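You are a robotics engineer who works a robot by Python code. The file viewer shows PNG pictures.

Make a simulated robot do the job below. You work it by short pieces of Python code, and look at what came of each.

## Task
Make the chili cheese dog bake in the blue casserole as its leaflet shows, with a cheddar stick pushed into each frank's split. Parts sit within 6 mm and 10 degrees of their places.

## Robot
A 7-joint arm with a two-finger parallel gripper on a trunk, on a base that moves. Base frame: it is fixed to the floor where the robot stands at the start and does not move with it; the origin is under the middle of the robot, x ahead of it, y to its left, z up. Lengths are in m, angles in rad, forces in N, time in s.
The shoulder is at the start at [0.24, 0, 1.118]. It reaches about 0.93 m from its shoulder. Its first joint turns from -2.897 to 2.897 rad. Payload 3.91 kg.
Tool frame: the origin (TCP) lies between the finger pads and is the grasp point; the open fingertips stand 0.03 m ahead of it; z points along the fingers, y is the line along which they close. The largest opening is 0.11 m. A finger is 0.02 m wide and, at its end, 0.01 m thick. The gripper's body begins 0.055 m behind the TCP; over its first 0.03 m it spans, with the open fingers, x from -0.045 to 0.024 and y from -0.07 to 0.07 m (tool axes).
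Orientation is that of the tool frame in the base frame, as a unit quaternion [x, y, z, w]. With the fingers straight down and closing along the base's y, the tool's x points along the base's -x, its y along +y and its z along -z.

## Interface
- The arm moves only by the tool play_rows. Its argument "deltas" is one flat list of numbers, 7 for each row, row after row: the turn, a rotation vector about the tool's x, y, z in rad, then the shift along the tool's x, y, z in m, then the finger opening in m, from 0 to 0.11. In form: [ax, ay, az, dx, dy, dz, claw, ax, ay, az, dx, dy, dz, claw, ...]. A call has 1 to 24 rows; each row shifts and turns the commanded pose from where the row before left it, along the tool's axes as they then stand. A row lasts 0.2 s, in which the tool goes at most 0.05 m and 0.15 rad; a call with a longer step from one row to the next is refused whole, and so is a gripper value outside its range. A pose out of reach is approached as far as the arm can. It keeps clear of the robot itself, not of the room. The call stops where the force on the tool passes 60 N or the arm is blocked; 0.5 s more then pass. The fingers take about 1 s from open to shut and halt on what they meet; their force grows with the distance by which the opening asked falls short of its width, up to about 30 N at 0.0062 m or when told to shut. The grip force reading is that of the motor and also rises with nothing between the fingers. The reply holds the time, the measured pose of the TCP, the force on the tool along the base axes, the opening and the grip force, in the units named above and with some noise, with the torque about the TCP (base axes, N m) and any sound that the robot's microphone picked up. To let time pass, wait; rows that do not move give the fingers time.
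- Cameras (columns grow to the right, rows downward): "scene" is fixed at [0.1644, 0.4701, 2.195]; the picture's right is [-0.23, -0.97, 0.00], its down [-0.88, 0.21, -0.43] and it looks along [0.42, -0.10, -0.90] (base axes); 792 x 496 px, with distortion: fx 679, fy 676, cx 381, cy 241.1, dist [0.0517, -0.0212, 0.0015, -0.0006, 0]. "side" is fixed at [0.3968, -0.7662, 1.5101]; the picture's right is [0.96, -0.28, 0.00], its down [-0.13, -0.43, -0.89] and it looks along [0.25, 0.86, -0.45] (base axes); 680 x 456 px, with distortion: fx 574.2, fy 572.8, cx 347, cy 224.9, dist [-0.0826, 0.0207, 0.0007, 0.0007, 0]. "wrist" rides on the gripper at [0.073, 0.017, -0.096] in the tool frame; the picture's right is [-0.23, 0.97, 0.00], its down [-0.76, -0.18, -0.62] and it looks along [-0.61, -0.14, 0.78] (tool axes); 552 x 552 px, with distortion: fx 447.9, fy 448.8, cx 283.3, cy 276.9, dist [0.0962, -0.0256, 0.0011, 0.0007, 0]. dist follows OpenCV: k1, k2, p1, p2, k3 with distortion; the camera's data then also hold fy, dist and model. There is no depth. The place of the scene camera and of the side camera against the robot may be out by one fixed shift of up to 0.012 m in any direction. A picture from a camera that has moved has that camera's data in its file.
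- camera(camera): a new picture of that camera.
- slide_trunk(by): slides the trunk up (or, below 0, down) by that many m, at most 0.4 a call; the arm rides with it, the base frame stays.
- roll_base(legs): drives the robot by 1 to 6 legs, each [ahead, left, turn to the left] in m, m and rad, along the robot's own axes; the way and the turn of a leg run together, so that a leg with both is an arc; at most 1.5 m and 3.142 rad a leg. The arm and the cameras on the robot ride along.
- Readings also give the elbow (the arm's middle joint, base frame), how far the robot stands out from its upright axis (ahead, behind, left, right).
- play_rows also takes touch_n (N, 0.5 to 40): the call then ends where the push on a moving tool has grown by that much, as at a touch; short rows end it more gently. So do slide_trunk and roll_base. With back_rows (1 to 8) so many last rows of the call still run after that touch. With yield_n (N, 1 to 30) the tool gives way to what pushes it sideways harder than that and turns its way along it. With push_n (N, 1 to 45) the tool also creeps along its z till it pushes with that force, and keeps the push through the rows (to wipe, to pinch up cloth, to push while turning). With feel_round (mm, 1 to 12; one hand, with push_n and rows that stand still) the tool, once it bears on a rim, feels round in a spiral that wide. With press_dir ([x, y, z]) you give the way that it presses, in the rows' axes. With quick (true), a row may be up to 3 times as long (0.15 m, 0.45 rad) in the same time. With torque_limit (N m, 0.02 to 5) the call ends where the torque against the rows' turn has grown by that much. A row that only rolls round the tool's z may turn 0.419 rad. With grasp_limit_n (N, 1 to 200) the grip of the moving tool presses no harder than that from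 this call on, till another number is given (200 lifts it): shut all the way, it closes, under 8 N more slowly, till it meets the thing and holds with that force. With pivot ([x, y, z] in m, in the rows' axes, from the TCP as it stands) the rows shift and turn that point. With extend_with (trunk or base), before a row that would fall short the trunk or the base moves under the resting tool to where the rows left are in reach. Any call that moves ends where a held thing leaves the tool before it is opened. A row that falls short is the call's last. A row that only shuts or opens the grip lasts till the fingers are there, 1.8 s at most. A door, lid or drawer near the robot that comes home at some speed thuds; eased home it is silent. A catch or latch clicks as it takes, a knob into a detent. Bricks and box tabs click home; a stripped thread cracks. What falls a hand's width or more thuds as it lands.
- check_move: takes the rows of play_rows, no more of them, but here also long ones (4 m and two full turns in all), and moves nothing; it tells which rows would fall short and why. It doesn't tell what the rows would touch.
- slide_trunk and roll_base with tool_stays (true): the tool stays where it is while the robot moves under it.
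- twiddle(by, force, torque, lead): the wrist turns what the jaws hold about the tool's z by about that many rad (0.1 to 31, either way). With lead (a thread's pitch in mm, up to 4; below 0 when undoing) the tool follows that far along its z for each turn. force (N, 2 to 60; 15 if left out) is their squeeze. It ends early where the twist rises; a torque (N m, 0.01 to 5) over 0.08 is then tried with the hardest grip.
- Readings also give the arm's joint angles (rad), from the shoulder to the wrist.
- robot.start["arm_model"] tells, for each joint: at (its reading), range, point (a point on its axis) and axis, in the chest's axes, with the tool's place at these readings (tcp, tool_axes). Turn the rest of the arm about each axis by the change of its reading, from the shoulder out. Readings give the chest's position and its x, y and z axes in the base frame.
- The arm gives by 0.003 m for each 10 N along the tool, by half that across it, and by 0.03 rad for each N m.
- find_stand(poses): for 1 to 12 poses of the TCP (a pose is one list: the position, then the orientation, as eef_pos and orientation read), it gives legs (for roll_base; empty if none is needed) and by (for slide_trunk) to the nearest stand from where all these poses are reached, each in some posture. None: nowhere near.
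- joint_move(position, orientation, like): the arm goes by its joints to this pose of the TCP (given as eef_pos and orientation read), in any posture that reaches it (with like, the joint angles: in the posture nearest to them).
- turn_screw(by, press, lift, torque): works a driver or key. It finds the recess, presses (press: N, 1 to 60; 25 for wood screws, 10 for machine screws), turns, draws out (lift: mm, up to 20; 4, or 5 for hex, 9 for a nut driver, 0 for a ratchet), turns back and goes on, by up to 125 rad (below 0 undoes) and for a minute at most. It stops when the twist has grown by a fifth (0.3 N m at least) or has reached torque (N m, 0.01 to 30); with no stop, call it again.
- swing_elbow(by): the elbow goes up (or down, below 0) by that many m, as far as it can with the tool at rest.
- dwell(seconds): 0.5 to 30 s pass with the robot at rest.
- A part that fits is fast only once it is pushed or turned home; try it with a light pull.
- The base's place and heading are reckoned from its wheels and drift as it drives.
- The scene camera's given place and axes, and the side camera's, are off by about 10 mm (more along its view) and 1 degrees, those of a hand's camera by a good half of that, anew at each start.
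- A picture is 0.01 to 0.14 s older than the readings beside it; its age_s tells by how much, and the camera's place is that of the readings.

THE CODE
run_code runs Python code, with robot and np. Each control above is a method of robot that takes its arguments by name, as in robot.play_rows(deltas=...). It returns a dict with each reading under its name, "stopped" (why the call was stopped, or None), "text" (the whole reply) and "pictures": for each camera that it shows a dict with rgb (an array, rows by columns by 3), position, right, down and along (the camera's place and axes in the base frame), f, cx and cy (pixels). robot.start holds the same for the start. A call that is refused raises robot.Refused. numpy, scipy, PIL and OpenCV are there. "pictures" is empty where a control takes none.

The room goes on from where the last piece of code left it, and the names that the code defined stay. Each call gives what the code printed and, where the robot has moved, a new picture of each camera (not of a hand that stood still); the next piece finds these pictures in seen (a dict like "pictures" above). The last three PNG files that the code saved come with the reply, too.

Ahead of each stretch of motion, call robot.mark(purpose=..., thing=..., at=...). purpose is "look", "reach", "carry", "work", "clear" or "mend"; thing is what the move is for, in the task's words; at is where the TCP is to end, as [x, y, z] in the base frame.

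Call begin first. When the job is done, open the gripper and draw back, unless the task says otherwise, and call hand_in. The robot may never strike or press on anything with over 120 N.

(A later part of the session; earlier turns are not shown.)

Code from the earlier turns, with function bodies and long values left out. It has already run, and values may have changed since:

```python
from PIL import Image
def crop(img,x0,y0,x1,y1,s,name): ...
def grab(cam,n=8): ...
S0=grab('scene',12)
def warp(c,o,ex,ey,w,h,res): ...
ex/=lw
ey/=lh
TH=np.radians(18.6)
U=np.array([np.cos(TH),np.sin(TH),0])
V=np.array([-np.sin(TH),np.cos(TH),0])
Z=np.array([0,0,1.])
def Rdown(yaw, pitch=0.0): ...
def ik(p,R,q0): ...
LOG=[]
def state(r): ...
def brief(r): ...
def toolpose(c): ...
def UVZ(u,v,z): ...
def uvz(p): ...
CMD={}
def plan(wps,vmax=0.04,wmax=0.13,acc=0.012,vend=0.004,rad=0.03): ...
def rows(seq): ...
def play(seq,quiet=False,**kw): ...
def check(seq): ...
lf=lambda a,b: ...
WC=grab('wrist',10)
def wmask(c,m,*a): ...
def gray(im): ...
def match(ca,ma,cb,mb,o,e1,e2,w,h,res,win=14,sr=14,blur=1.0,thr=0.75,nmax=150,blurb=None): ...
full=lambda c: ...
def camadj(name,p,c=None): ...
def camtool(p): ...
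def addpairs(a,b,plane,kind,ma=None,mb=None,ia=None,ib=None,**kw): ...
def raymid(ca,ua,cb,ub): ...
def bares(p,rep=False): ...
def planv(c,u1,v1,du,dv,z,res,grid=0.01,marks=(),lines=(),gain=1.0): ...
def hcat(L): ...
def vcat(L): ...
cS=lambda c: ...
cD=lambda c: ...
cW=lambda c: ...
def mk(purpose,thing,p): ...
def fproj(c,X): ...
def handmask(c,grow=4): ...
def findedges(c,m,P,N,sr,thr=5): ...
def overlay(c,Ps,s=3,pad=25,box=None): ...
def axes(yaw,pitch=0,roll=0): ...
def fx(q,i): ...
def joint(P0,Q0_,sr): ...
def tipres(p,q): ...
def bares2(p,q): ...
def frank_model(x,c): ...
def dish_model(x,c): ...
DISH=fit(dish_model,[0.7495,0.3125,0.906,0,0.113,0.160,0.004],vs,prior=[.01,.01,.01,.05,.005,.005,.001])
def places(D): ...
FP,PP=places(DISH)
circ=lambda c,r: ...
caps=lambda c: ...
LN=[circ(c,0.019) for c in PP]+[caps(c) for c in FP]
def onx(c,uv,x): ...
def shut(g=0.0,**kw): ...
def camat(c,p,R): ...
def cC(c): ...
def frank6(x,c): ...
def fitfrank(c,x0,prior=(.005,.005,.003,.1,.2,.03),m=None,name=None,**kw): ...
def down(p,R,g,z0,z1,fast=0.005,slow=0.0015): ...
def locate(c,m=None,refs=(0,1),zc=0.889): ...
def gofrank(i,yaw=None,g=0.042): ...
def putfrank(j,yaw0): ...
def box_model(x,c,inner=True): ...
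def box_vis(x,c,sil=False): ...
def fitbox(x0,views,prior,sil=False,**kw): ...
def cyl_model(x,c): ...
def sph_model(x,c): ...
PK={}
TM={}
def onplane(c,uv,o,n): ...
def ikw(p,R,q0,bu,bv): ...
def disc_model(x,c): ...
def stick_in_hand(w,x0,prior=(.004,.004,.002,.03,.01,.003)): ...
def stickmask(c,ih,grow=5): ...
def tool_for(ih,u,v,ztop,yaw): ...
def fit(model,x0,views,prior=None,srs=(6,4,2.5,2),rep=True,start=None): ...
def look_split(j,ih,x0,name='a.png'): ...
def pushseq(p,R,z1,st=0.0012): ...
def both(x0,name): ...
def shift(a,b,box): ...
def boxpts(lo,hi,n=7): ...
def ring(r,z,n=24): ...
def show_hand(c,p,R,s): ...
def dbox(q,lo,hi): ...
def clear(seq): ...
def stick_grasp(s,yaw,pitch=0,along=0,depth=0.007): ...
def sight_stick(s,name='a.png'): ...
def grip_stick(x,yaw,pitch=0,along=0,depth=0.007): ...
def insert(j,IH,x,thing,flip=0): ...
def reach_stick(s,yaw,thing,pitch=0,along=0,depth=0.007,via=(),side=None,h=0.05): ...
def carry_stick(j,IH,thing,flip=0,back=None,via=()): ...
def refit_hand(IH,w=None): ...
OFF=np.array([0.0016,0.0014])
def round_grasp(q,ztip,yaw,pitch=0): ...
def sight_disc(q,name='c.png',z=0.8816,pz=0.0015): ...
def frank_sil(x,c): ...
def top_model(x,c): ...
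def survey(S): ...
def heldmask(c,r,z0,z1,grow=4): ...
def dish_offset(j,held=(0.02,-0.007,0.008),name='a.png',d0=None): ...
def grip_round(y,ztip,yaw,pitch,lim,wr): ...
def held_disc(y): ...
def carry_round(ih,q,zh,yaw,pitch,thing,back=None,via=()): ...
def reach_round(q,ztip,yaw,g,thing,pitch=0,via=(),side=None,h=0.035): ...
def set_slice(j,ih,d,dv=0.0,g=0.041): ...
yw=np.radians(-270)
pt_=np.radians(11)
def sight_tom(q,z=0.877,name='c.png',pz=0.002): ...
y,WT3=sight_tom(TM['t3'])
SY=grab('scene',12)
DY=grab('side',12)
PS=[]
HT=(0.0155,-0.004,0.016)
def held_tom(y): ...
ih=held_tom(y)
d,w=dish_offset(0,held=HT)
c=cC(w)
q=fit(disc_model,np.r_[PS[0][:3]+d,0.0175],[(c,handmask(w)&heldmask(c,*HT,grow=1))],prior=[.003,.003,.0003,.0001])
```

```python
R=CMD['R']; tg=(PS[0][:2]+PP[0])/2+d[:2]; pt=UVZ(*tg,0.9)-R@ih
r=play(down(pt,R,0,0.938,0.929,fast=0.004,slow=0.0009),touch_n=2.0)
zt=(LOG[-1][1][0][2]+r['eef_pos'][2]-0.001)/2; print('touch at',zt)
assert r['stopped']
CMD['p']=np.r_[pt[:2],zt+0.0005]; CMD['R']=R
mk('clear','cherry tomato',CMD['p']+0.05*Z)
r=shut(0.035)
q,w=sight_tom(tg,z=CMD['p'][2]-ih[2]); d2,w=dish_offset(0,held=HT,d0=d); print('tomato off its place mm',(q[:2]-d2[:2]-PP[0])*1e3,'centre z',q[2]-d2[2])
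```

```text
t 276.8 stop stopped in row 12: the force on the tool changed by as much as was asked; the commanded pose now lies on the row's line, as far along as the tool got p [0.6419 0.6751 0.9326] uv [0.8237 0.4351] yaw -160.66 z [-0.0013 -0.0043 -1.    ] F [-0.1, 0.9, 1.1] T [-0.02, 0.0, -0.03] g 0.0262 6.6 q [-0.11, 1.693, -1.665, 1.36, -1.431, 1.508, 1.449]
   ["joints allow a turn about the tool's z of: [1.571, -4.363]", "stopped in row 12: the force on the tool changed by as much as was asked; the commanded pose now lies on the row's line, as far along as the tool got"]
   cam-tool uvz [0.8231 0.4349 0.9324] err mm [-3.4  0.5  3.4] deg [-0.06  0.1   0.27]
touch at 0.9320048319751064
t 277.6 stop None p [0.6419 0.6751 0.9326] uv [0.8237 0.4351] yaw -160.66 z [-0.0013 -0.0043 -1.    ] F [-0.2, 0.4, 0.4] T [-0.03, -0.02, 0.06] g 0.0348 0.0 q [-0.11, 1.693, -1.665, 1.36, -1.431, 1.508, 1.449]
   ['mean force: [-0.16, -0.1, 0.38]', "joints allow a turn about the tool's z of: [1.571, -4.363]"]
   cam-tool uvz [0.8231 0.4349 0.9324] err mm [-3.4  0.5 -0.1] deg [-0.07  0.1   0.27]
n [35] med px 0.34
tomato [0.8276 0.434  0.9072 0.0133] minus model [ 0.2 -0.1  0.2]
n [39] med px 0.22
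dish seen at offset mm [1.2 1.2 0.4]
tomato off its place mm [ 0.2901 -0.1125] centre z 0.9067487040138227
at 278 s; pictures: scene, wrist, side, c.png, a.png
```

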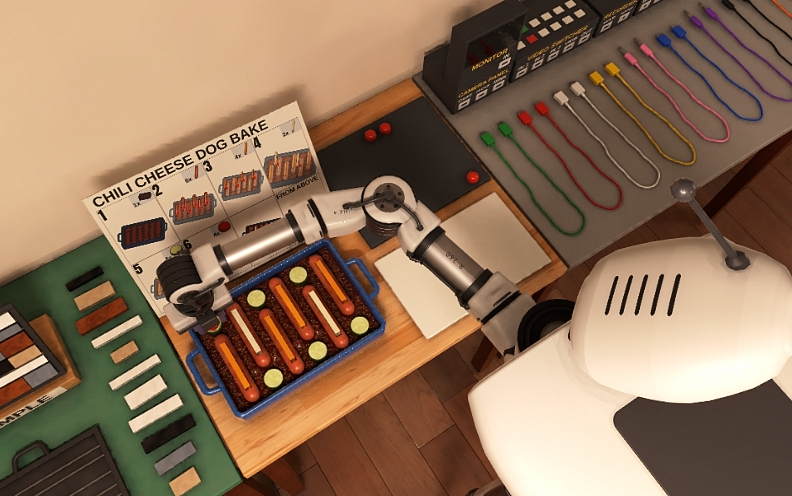

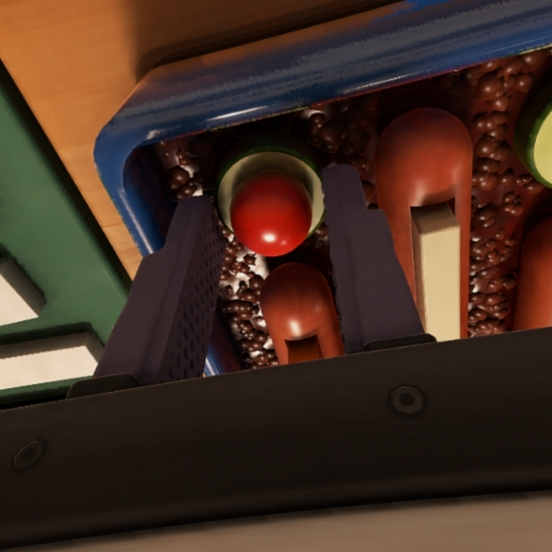

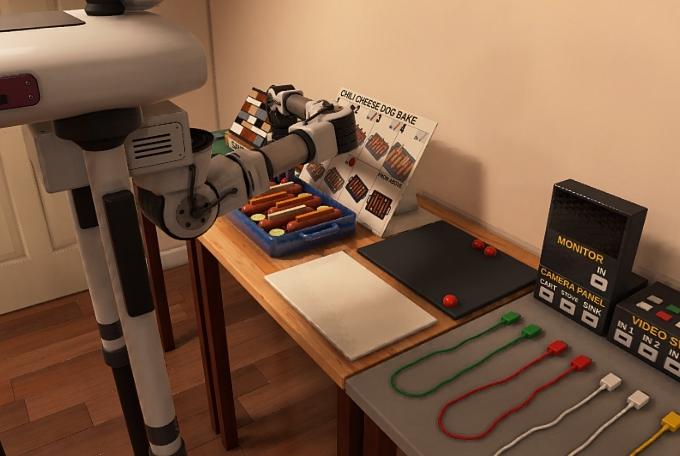

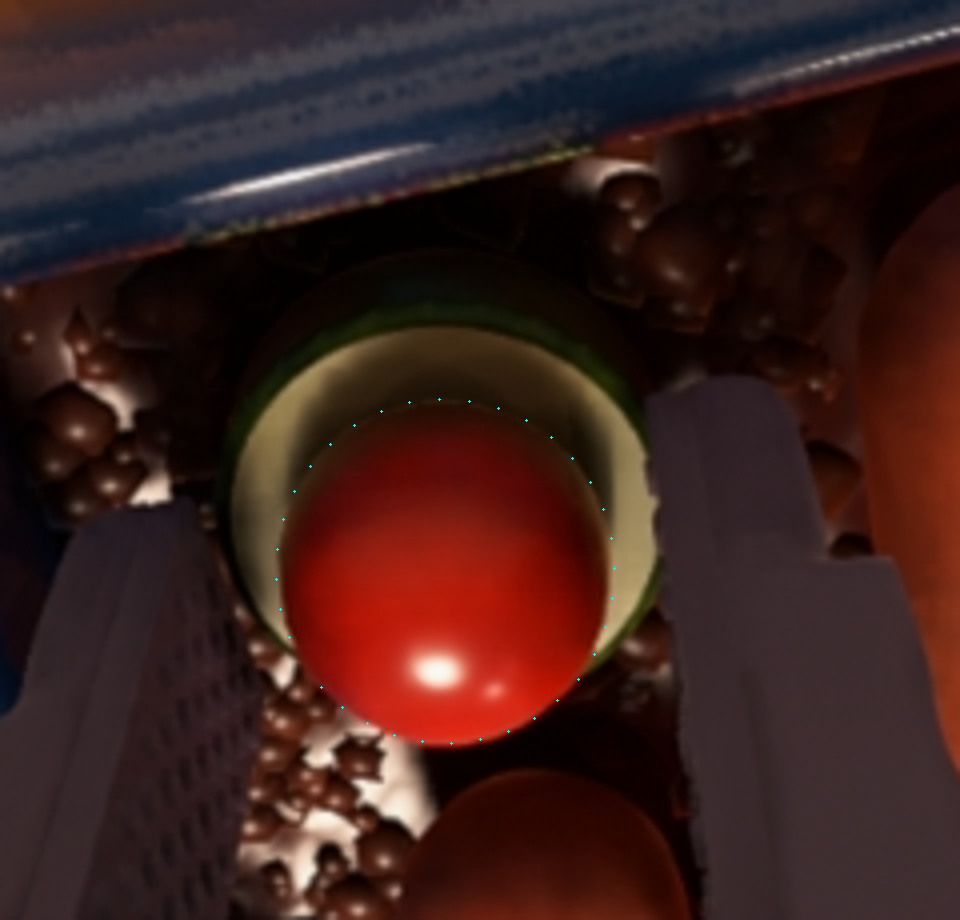

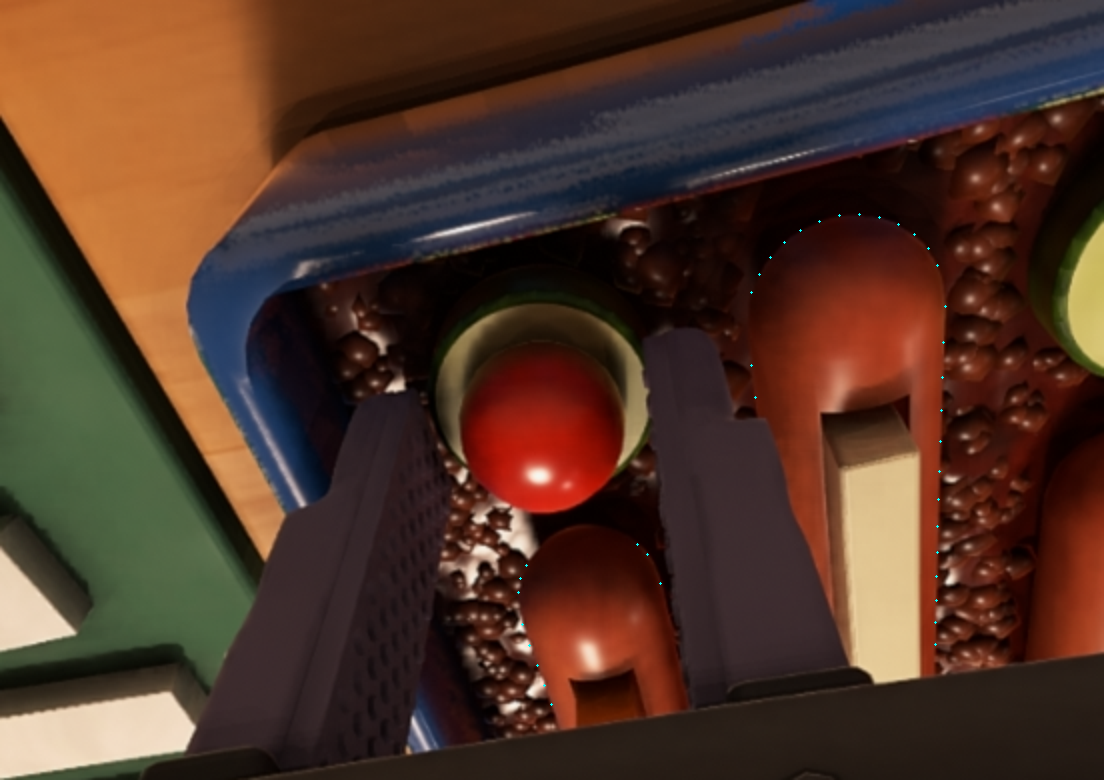

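```python
def set_tom(j,ih):
    d,w=dish_offset(j,held=HT); assert np.abs(d[:2]-OFF).max()<0.003
    R=CMD['R']; tg=(PS[j][:2]+PP[j])/2+d[:2]; pt=UVZ(*tg,0.9064+d[2]*0.8)-R@ih
    p1=pt.copy(); p1[2]=CMD['p'][2]-0.008
    r=play(plan([(p1,R,0),(pt,R,0)],acc=0.003,vmax=0.005,vend=0.001),touch_n=5); assert not r['stopped']
    mk('clear','cherry tomato',CMD['p']+0.05*Z); r=shut(0.035,quiet=True)
    q,w=sight_tom(tg,z=CMD['p'][2]-ih[2]); d2,w=dish_offset(j,held=HT,d0=d); print('tomato off its place mm',(q[:2]-d2[:2]-PP[j])*1e3,'centre z',q[2]-d2[2])
OFF=np.array([0.001,0.001])
reach_round(TM['t4'],0.873,-np.pi,0.04,'cherry tomato',via=[(UVZ(0.82,0.12,0.995),Rdown(TH-np.pi),0.04)])
y,w=sight_tom(TM['t4']); assert np.abs(y[:2]-TM['t4'][:2]).max()<0.005
grip_round(y,y[2]-0.004,-np.pi,0,5,(0.023,0.029)); ih=held_tom(y)
carry_round(ih,PS[2][:2],0.931,-np.pi+DISH[3],0,'cherry tomato',via=[(UVZ(0.82,0.12,0.992),Rdown(TH-np.pi),0)])
set_tom(2,ih)
yw=np.radians(-268); TM['t1'][:2]=[1.0455,-0.0715]; TM['t2'][:2]=[1.0455,-0.1103]
reach_round(TM['t1'],0.873,yw,0.04,'cherry tomato',via=[(UVZ(0.86,0.03,0.995),Rdown(TH+np.radians(-240)),0.04)],side=-0.015*U)
y,w=sight_tom(TM['t1'],name='b.png')
```

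```text
23 {'monitor': (0.074, 'cam'), 'leaflet': (0.061, 'cam'), 'wall': (0.206, 'cam')}
t 282.6 stop None p [0.853  0.0742 0.9399] uv [ 0.8321 -0.2017] yaw -161.58 z [-0.003  -0.0066 -1.    ] F [-0.6, 0.6, 0.1] T [0.01, 0.04, 0.0] g 0.0397 0.0 q [1.388, 1.635, -1.543, 1.871, -1.503, 1.583, 0.483]
   ["joints allow a turn about the tool's z of: [2.443, -3.491]"]
   cam-tool uvz [ 0.8332 -0.2029  0.939 ] err mm [-0.8  1.4  1. ] deg [-0.2   0.23  0.  ]
n [36] med px 0.25
tomato [ 0.8362 -0.2044  0.8765  0.0133] minus model [ 2.2 -0.1 -0.5]
grip 0.0262 3.2 [-0.6, 0.4, 0.6]
n [25] med px 0.21
tomato [ 0.8361 -0.2048  0.8767  0.0133] minus model [-0.1 -0.4  0.1]
in hand [-0.0001  0.0004  0.0259]
21 {'monitor': (0.072, 'cam'), 'leaflet': (0.065, 'cam'), 'wall': (0.204, 'cam')}
t 290.3 stop None p [0.6754 0.5859 0.9576] uv [0.827  0.3399] yaw -161.0 z [ 0.  0. -1.] F [1.1, 0.4, 1.0] T [0.01, 0.0, 0.0] g 0.0262 2.7 q [0.164, 1.744, -1.614, 1.637, -1.4, 1.515, 1.456]
   ["joints allow a turn about the tool's z of: [1.571, -4.363]"]
   cam-tool uvz [0.8269 0.3387 0.9556] err mm [-1.6  1.1 -1.2] deg [ 0.13  0.15 -0.09]
n [72] med px 0.54
dish seen at offset mm [0.6 0.1 0.5]
t 292.0 stop None p [0.6753 0.5848 0.9353] uv [0.8266 0.3389] yaw -161.0 z [ 0.  0. -1.] F [-0.2, -0.5, 1.1] T [0.0, 0.01, -0.01] g 0.0262 2.6 q [0.164, 1.716, -1.648, 1.648, -1.431, 1.484, 1.463]
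   ["joints allow a turn about the tool's z of: [1.745, -4.363]"]
   cam-tool uvz [0.8265 0.3377 0.9325] err mm [-1.4  0.6 -0.1] deg [ 0.02  0.09 -0.09]
n [34] med px 0.33
tomato [0.8273 0.3368 0.9063 0.0133] minus model [-0.4  0.1 -0.4]
n [66] med px 0.57
dish seen at offset mm [ 0.8  0.6 -0.1]
tomato off its place mm [-0.3553 -0.8312] centre z 0.906453049046079
20 {'monitor': (0.099, 'cam'), 'leaflet': (0.052, 'body'), 'wall': (0.034, 'body')}
t 297.2 stop None p [1.013  0.2673 0.9394] uv [ 1.0453 -0.0698] yaw 110.62 z [ 0.0044 -0.0006 -1.    ] F [-0.3, 0.2, -0.7] T [0.01, -0.02, -0.01] g 0.039 0.0 q [0.661, 1.714, -1.721, 1.096, -1.379, 1.503, 1.953]
   ["joints allow a turn about the tool's z of: [1.047, -4.887]"]
   cam-tool uvz [ 1.0457 -0.0706  0.9394] err mm [0.2 0.9 1.4] deg [-0.13 -0.17 -0.04]
n [36] med px 0.2
tomato [ 1.0468 -0.0724  0.8766  0.0133] minus model [ 1.3 -0.9 -0.4]
at 297 s; pictures: scene, wrist, side, c.png, a.png, b.png
```

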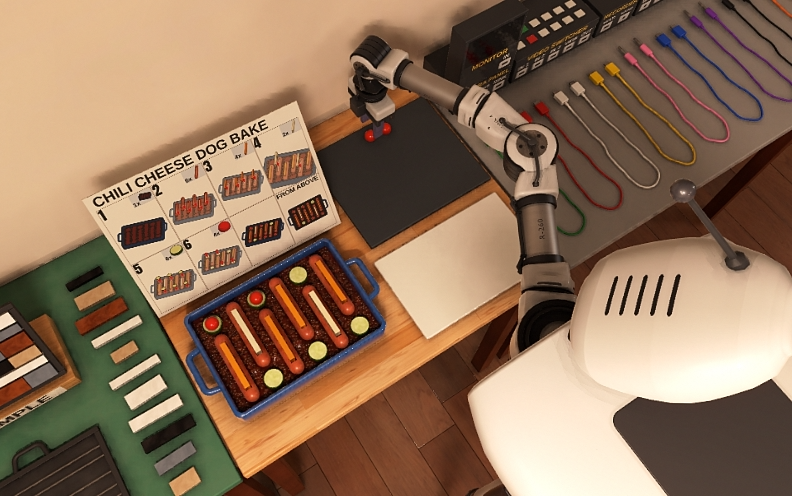

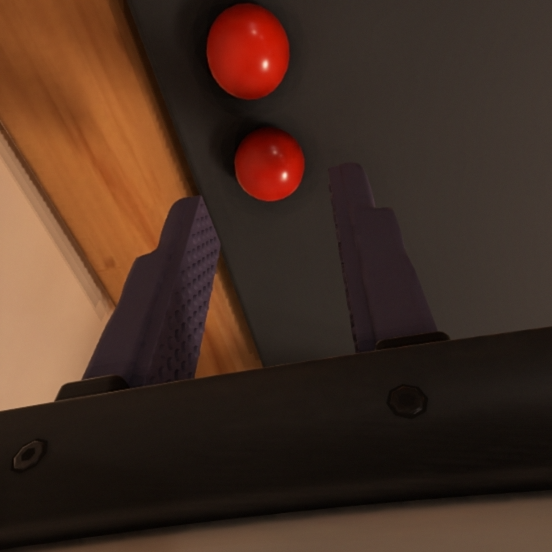

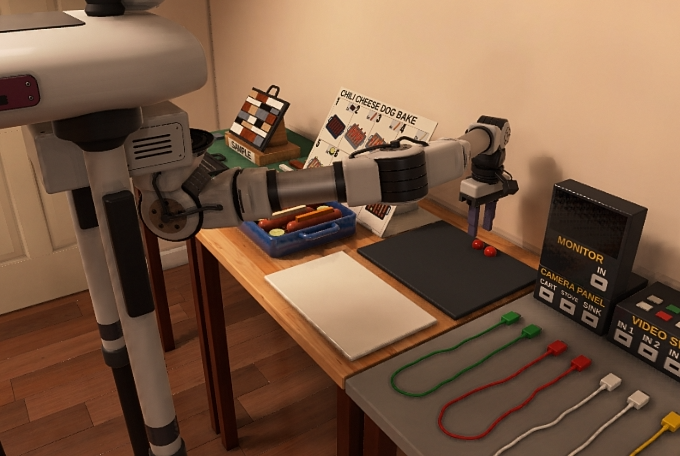

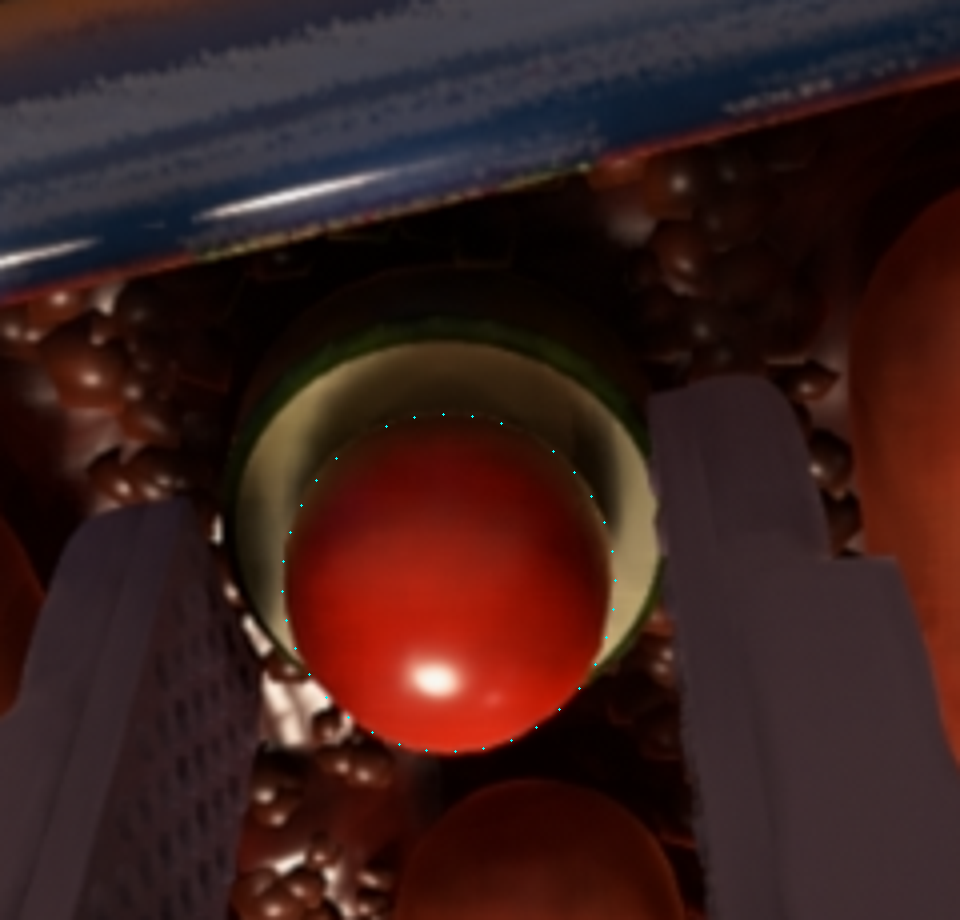

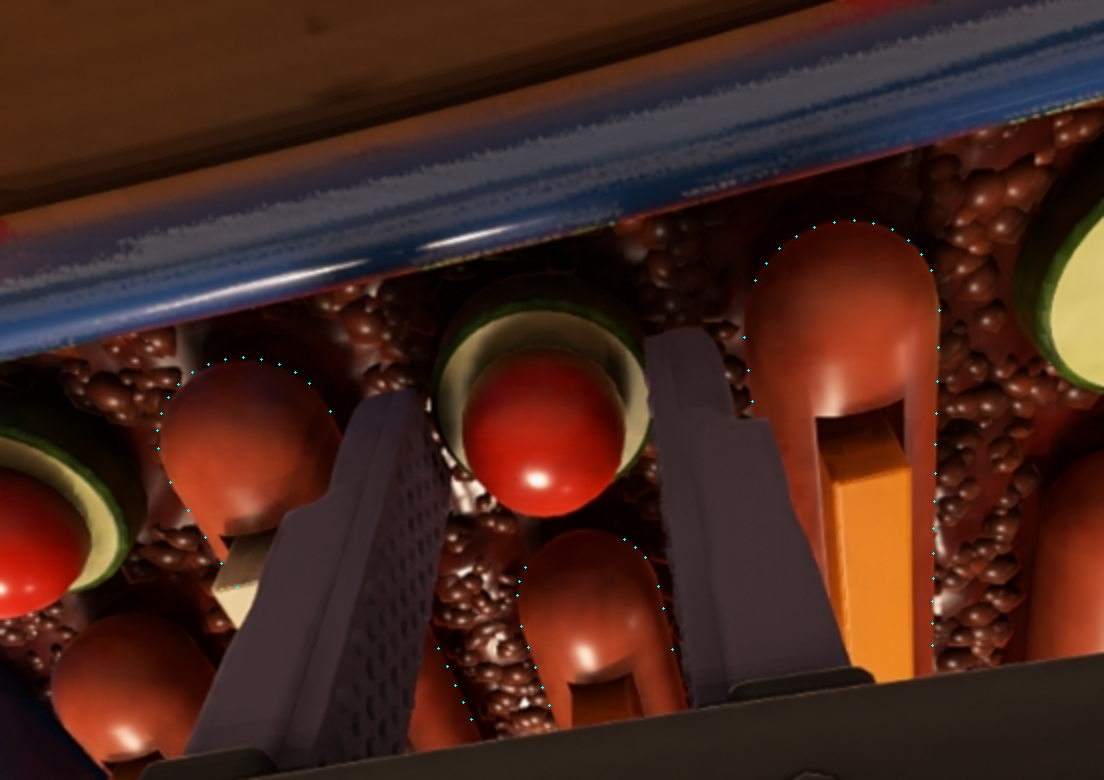

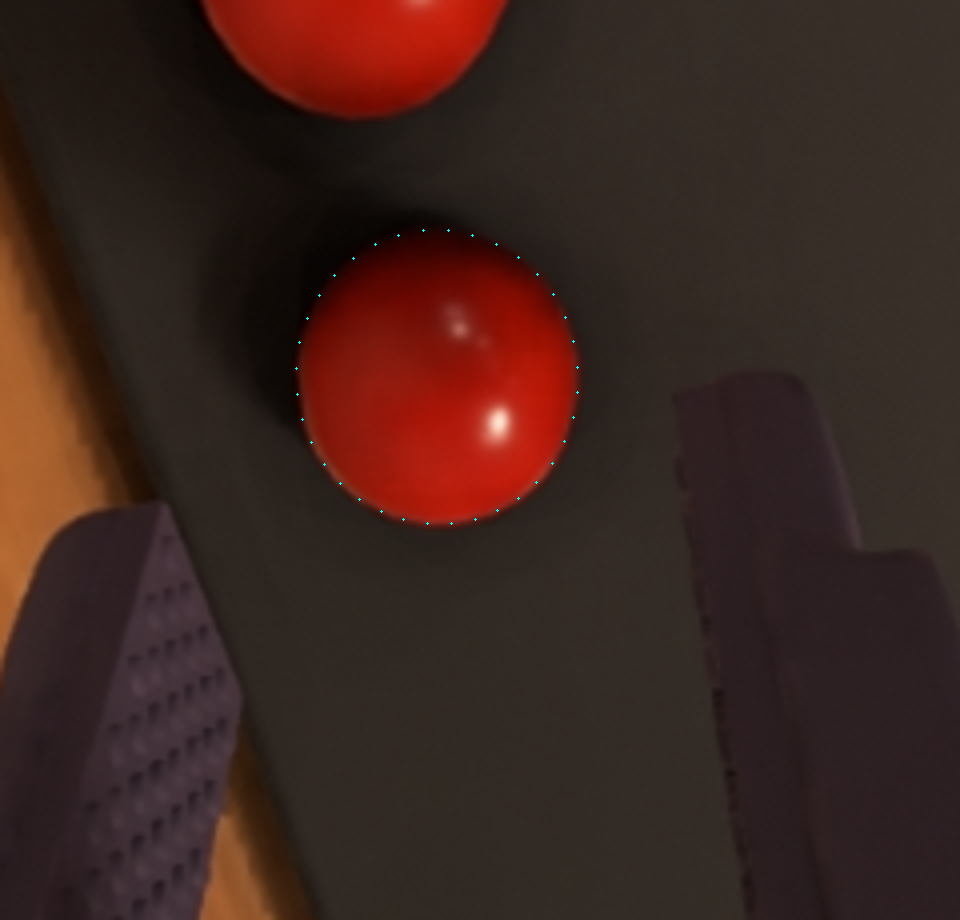

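```python
grip_round(y,y[2]-0.004,yw,0,6,(0.023,0.029)); ih=held_tom(y)
carry_round(ih,PS[3][:2],0.931,-np.pi+DISH[3],0,'cherry tomato',back=UVZ(-0.015,0,0.082),via=[(UVZ(0.87,0.02,0.992),Rdown(TH+np.radians(-232)),0)])
set_tom(3,ih)
yw=np.radians(-262); TM['t2'][:2]=[1.0465,-0.111]
reach_round(TM['t2'],0.873,yw,0.04,'cherry tomato',via=[(UVZ(0.87,0.02,0.995),Rdown(TH+np.radians(-235)),0.04)],side=-0.015*U)
y,w=sight_tom(TM['t2'],name='b.png')
```

```text
grip 0.0261 6.4 [-0.3, 0.5, 0.3]
n [23] med px 0.19
tomato [ 1.0463 -0.0732  0.876   0.0133] minus model [-0.5 -0.8 -0.6]
in hand [0.0008 0.0005 0.0266]
21 {'monitor': (0.098, 'cam'), 'leaflet': (0.052, 'body'), 'wall': (0.034, 'body')}
t 304.9 stop None p [0.5406 0.4877 0.957 ] uv [0.6679 0.2898] yaw -161.11 z [-0.0039 -0.0007 -1.    ] F [-0.3, 0.3, -0.2] T [-0.02, 0.02, 0.0] g 0.0261 6.8 q [0.302, 1.815, -1.562, 2.189, -1.363, 1.436, 1.868]
   ["joints allow a turn about the tool's z of: [1.222, -4.887]"]
   cam-tool uvz [0.6681 0.288  0.9561] err mm [-1.8 -1.  -1.5] deg [ 0.09  0.34 -0.11]
n [65] med px 0.42
dish seen at offset mm [0.9 0.8 1.1]
t 306.6 stop None p [0.5405 0.4882 0.935 ] uv [0.668  0.2903] yaw -161.11 z [-0.0043  0.0013 -1.    ] F [0.0, 0.5, 1.1] T [0.02, 0.0, -0.03] g 0.0261 7.3 q [0.295, 1.791, -1.614, 2.197, -1.415, 1.405, 1.88]
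   ["joints allow a turn about the tool's z of: [1.222, -4.887]"]
   cam-tool uvz [0.6677 0.2888 0.9346] err mm [-1.9 -0.   0.7] deg [ 0.17  0.07 -0.21]
n [24] med px 0.56
tomato [0.6749 0.286  0.9073 0.0133] minus model [ 4.5 -2.4 -0. ]
n [60] med px 0.28
dish seen at offset mm [0.2 1.  0.8]
tomato off its place mm [ 5.4175 -2.7638] centre z 0.9065254503963049
21 {'monitor': (0.057, 'cam'), 'leaflet': (0.063, 'body'), 'wall': (0.031, 'body')}
t 312.3 stop None p [1.0264 0.2296 0.9387] uv [ 1.046  -0.1098] yaw 116.76 z [ 0.0007 -0.0028 -1.    ] F [0.9, -0.6, 0.1] T [-0.01, -0.02, -0.01] g 0.0409 0.1 q [0.696, 1.7, -1.71, 1.045, -1.393, 1.517, 1.763]
   ["joints allow a turn about the tool's z of: [1.222, -4.712]"]
   cam-tool uvz [ 1.0466 -0.1104  0.9376] err mm [ 0.1  0.6 -0.4] deg [-0.14 -0.04  0.05]
n [36] med px 0.19
tomato [ 1.0454 -0.111   0.8771  0.0133] minus model [-1.1  0.   0.1]
at 312 s; pictures: scene, wrist, side, c.png, a.png, b.png
```

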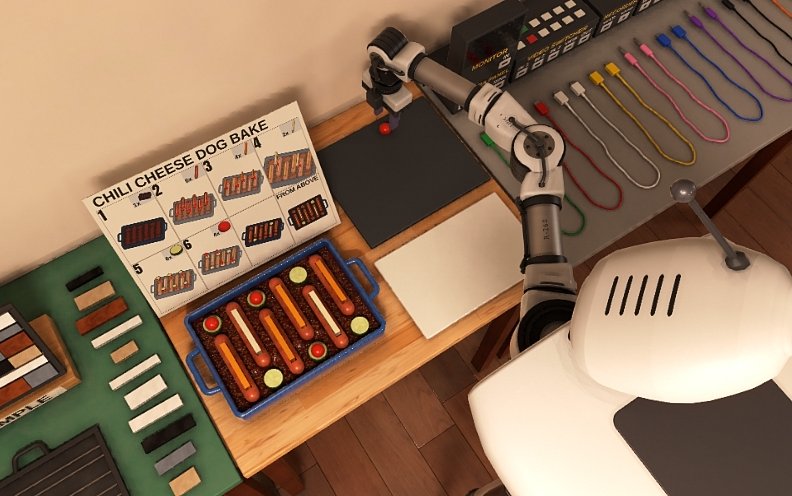

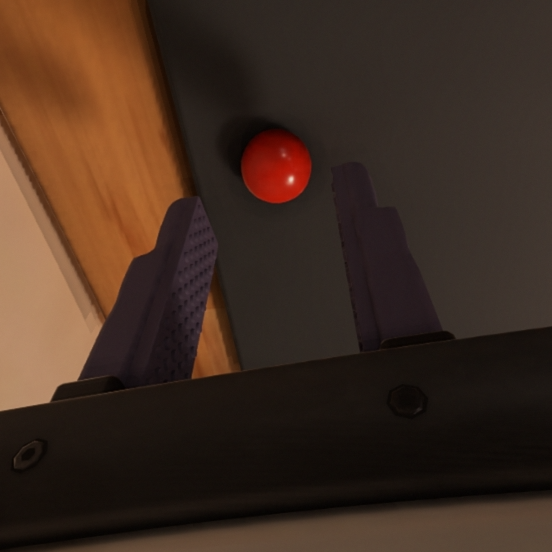

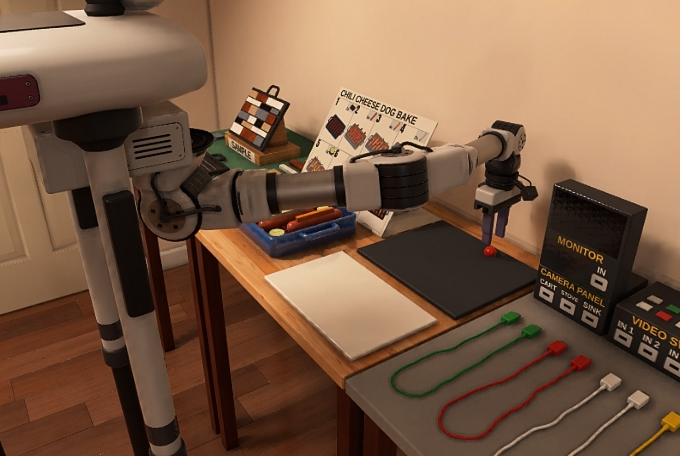

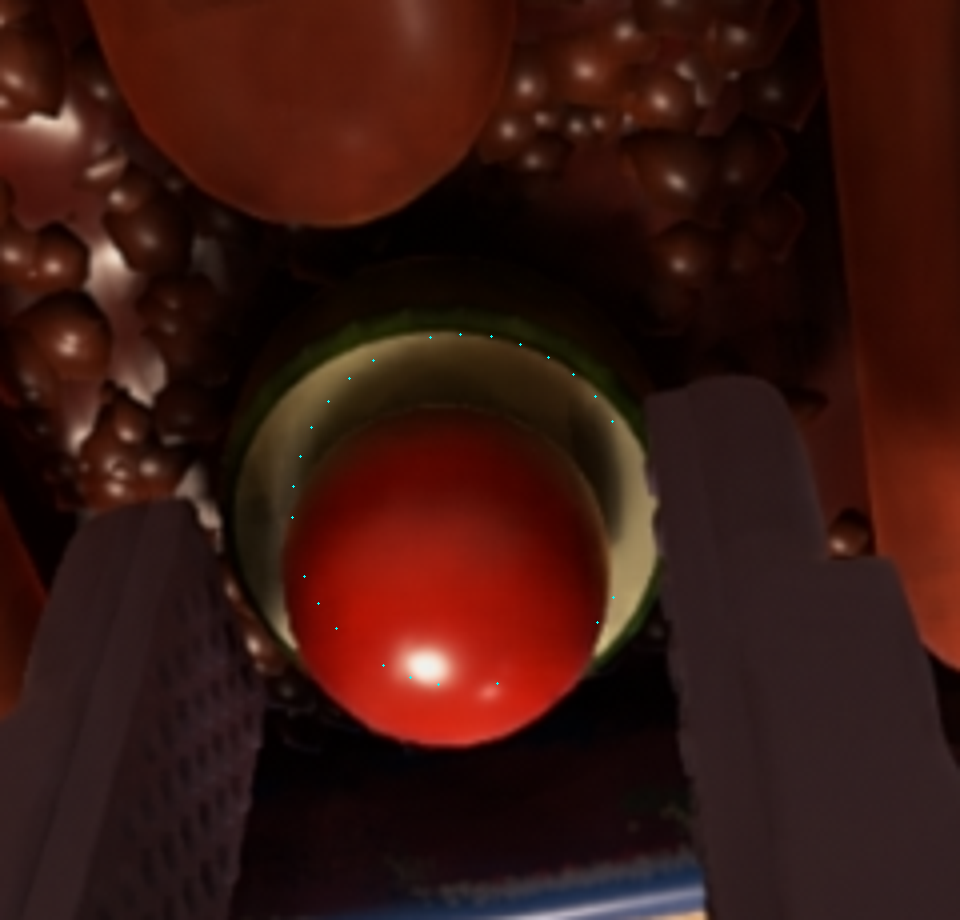

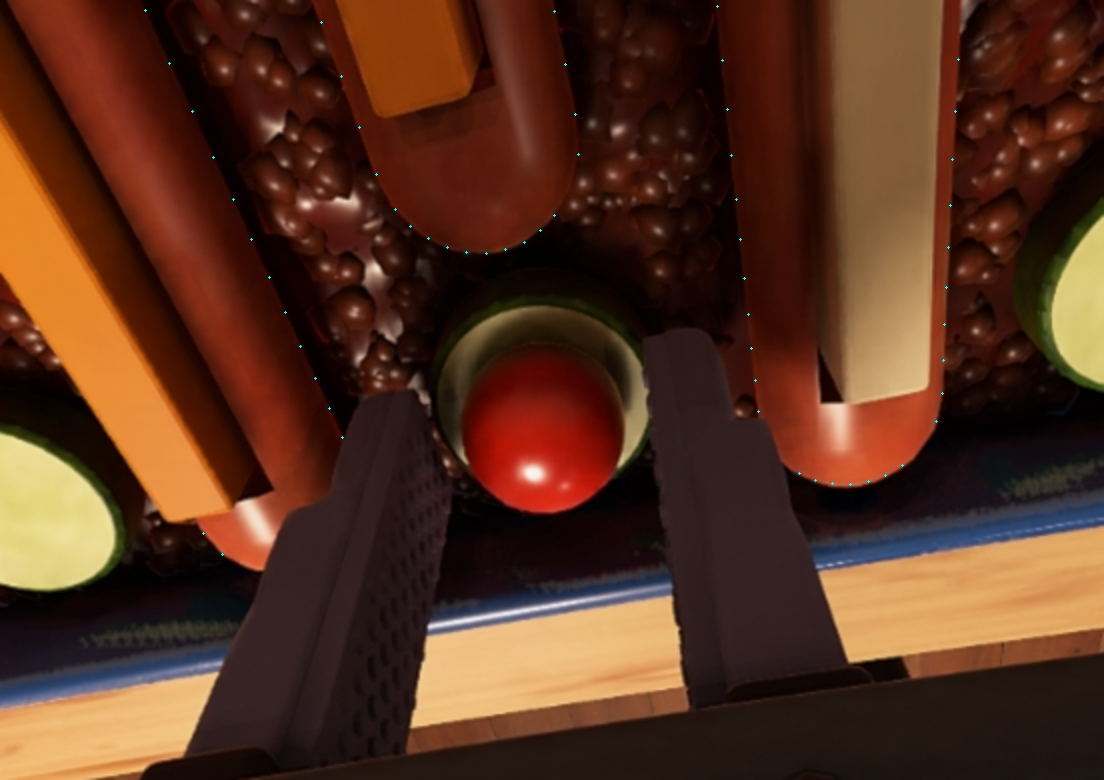

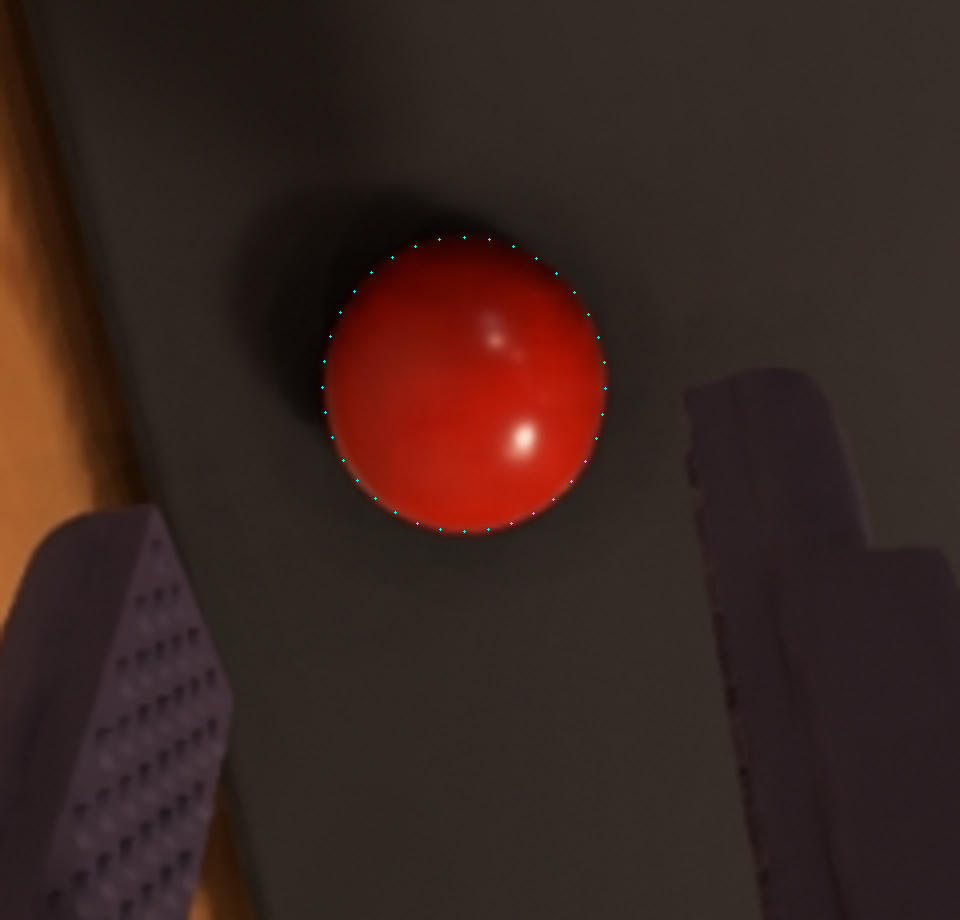

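```python
grip_round(y,y[2]-0.0042,yw,0,6,(0.023,0.029)); ih=held_tom(y)
carry_round(ih,PS[5][:2],0.931,-np.pi+DISH[3],0,'cherry tomato',back=UVZ(-0.015,0,0.082),via=[(UVZ(0.87,0.02,0.992),Rdown(TH+np.radians(-225)),0)])
set_tom(5,ih)
end=UVZ(0.76,-0.03,1.06); mk('clear','chili cheese dog bake',end)
up=CMD['p'].copy(); up[2]=1.01
r=play(plan([(up,CMD['R'],0.035),(end,CMD['R'],0.11)],rad=0.04))
SZ=grab('scene',16); DZ=grab('side',12); c=cS(SZ)
D2=fit(dish_model,DISH,[(c,None)],prior=[.005,.005,1e-5,.05,1e-5,1e-5,1e-5]); print('dish moved mm/deg',(D2[:2]-DISH[:2])*1e3,np.degrees(D2[3]-DISH[3]))
survey(SZ)
for j in range(6):
    q=fit(disc_model,PS[j],[(c,None)],prior=[.002,.002,1e-4,1e-4],rep=False,srs=(2,1.5)); s='slice %d off %s'%(j+1,np.round((q[:2]-PP[j])*1e3,1))
    if j in(0,2,3,5):
        t=fit(sph_model,[*PP[j],0.9065,0.0133],[(c,None)],prior=[.002,.002,1e-4,1e-4],rep=False,srs=(2,1.5)); s+='  tomato off %s'%np.round((t[:2]-PP[j])*1e3,1)
    print(s)
vcat([planv(c,0.88,0.49,0.26,0.36,0.905,0.0004,0.02,lines=LN,gain=1.2),Image.fromarray(warp(WC,lf(1060,690),ex,ey,0.09,0.066,0.0001))]).save('a.png')
crop(DZ['rgb'].clip(0,255),205,160,365,265,8,'b.png')
df=np.abs(SZ['rgb']-S0['rgb']).sum(2); Image.fromarray((df*3).clip(0,255).astype(np.uint8)).resize((1188,744)).save('c.png')
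```

```text
grip 0.0258 7.0 [0.0, 0.0, 0.8]
n [23] med px 0.14
tomato [ 1.045  -0.1119  0.8767  0.0133] minus model [-0.4 -0.9 -0.3]
in hand [0.0009 0.0005 0.0261]
19 {'monitor': (0.057, 'cam'), 'leaflet': (0.065, 'body'), 'wall': (0.033, 'body')}
t 319.8 stop None p [0.5713 0.398  0.9587] uv [0.6684 0.195 ] yaw -160.89 z [ 0.0007 -0.0039 -1.    ] F [-0.2, 0.3, 0.1] T [-0.02, -0.01, 0.0] g 0.0258 7.8 q [0.607, 1.817, -1.513, 2.386, -1.358, 1.433, 1.758]
   ["joints allow a turn about the tool's z of: [1.222, -4.712]"]
   cam-tool uvz [0.6678 0.1945 0.9567] err mm [-1.9  0.8 -0.4] deg [-0.06  0.09  0.1 ]
n [33] med px 0.35
dish seen at offset mm [0.4 1.1 0.5]
t 321.5 stop None p [0.5715 0.3985 0.9357] uv [0.6688 0.1954] yaw -160.89 z [ 0.0007 -0.0039 -1.    ] F [0.4, -0.9, 1.5] T [-0.03, -0.05, 0.02] g 0.0258 7.7 q [0.597, 1.796, -1.58, 2.393, -1.421, 1.403, 1.772]
   ["joints allow a turn about the tool's z of: [1.222, -4.712]"]
   cam-tool uvz [0.6664 0.195  0.9343] err mm [-3.   1.5  1.4] deg [-0.12  0.11  0.22]
n [28] med px 0.33
tomato [0.6693 0.1934 0.9068 0.0133] minus model [-0.9  0.4 -0. ]
n [31] med px 0.37
dish seen at offset mm [0.2 0.9 0.2]
tomato off its place mm [-0.9376  0.8025] centre z 0.9065605682892217
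t 324.8 stop None p [0.7278 0.2158 1.062 ] uv [ 0.7586 -0.0276] yaw -160.66 z [-0.0039 -0.0007 -1.    ] F [-0.6, 0.0, -0.6] T [-0.01, 0.03, 0.04] g 0.1081 0.1 q [1.244, 1.792, -1.237, 2.187, -1.192, 1.707, 0.993]
   ["joints allow a turn about the tool's z of: [1.396, -4.014]"]
   cam-tool uvz [ 0.7585 -0.0292  1.0606] err mm [-1.5  0.8  0.6] deg [0.15 0.13 0.38]
n [160] med px 0.36
dish moved mm/deg [0.5315 0.228 ] 0.04085999758939939
1 frank off mm [0.2 1. ] deg 0.2 | stick off [-0.7  1.4] 0.4
2 frank off mm [-0.6  0. ] deg 0.2 | stick off [-0.6  0.3] 0.9
3 frank off mm [-0.  1.] deg -0.1 | stick off [0.6 1.8] 0.2
4 frank off mm [-0.5 -0.5] deg 0.5 | stick off [-2.5  0.5] 0.5
5 frank off mm [-2.9 -0.1] deg 0.2 | stick off [-1.3 -0.4] 0.6
6 frank off mm [-0.1  2.6] deg 0.5 | stick off [-0.4  2.9] 0.6
slice 1 off [0.3 0.1]  tomato off [-1.1  0.1]
slice 2 off [-0.2  1. ]
slice 3 off [ 0.3 -0.7]  tomato off [-1.  -0.5]
slice 4 off [ 0.4 -0.2]  tomato off [-1.3  0.1]
slice 5 off [-0.6  0.2]
slice 6 off [-0.6  0.6]  tomato off [ 0.3 -1. ]
at 325 s; pictures: scene, wrist, side, a.png, b.png, c.png
```

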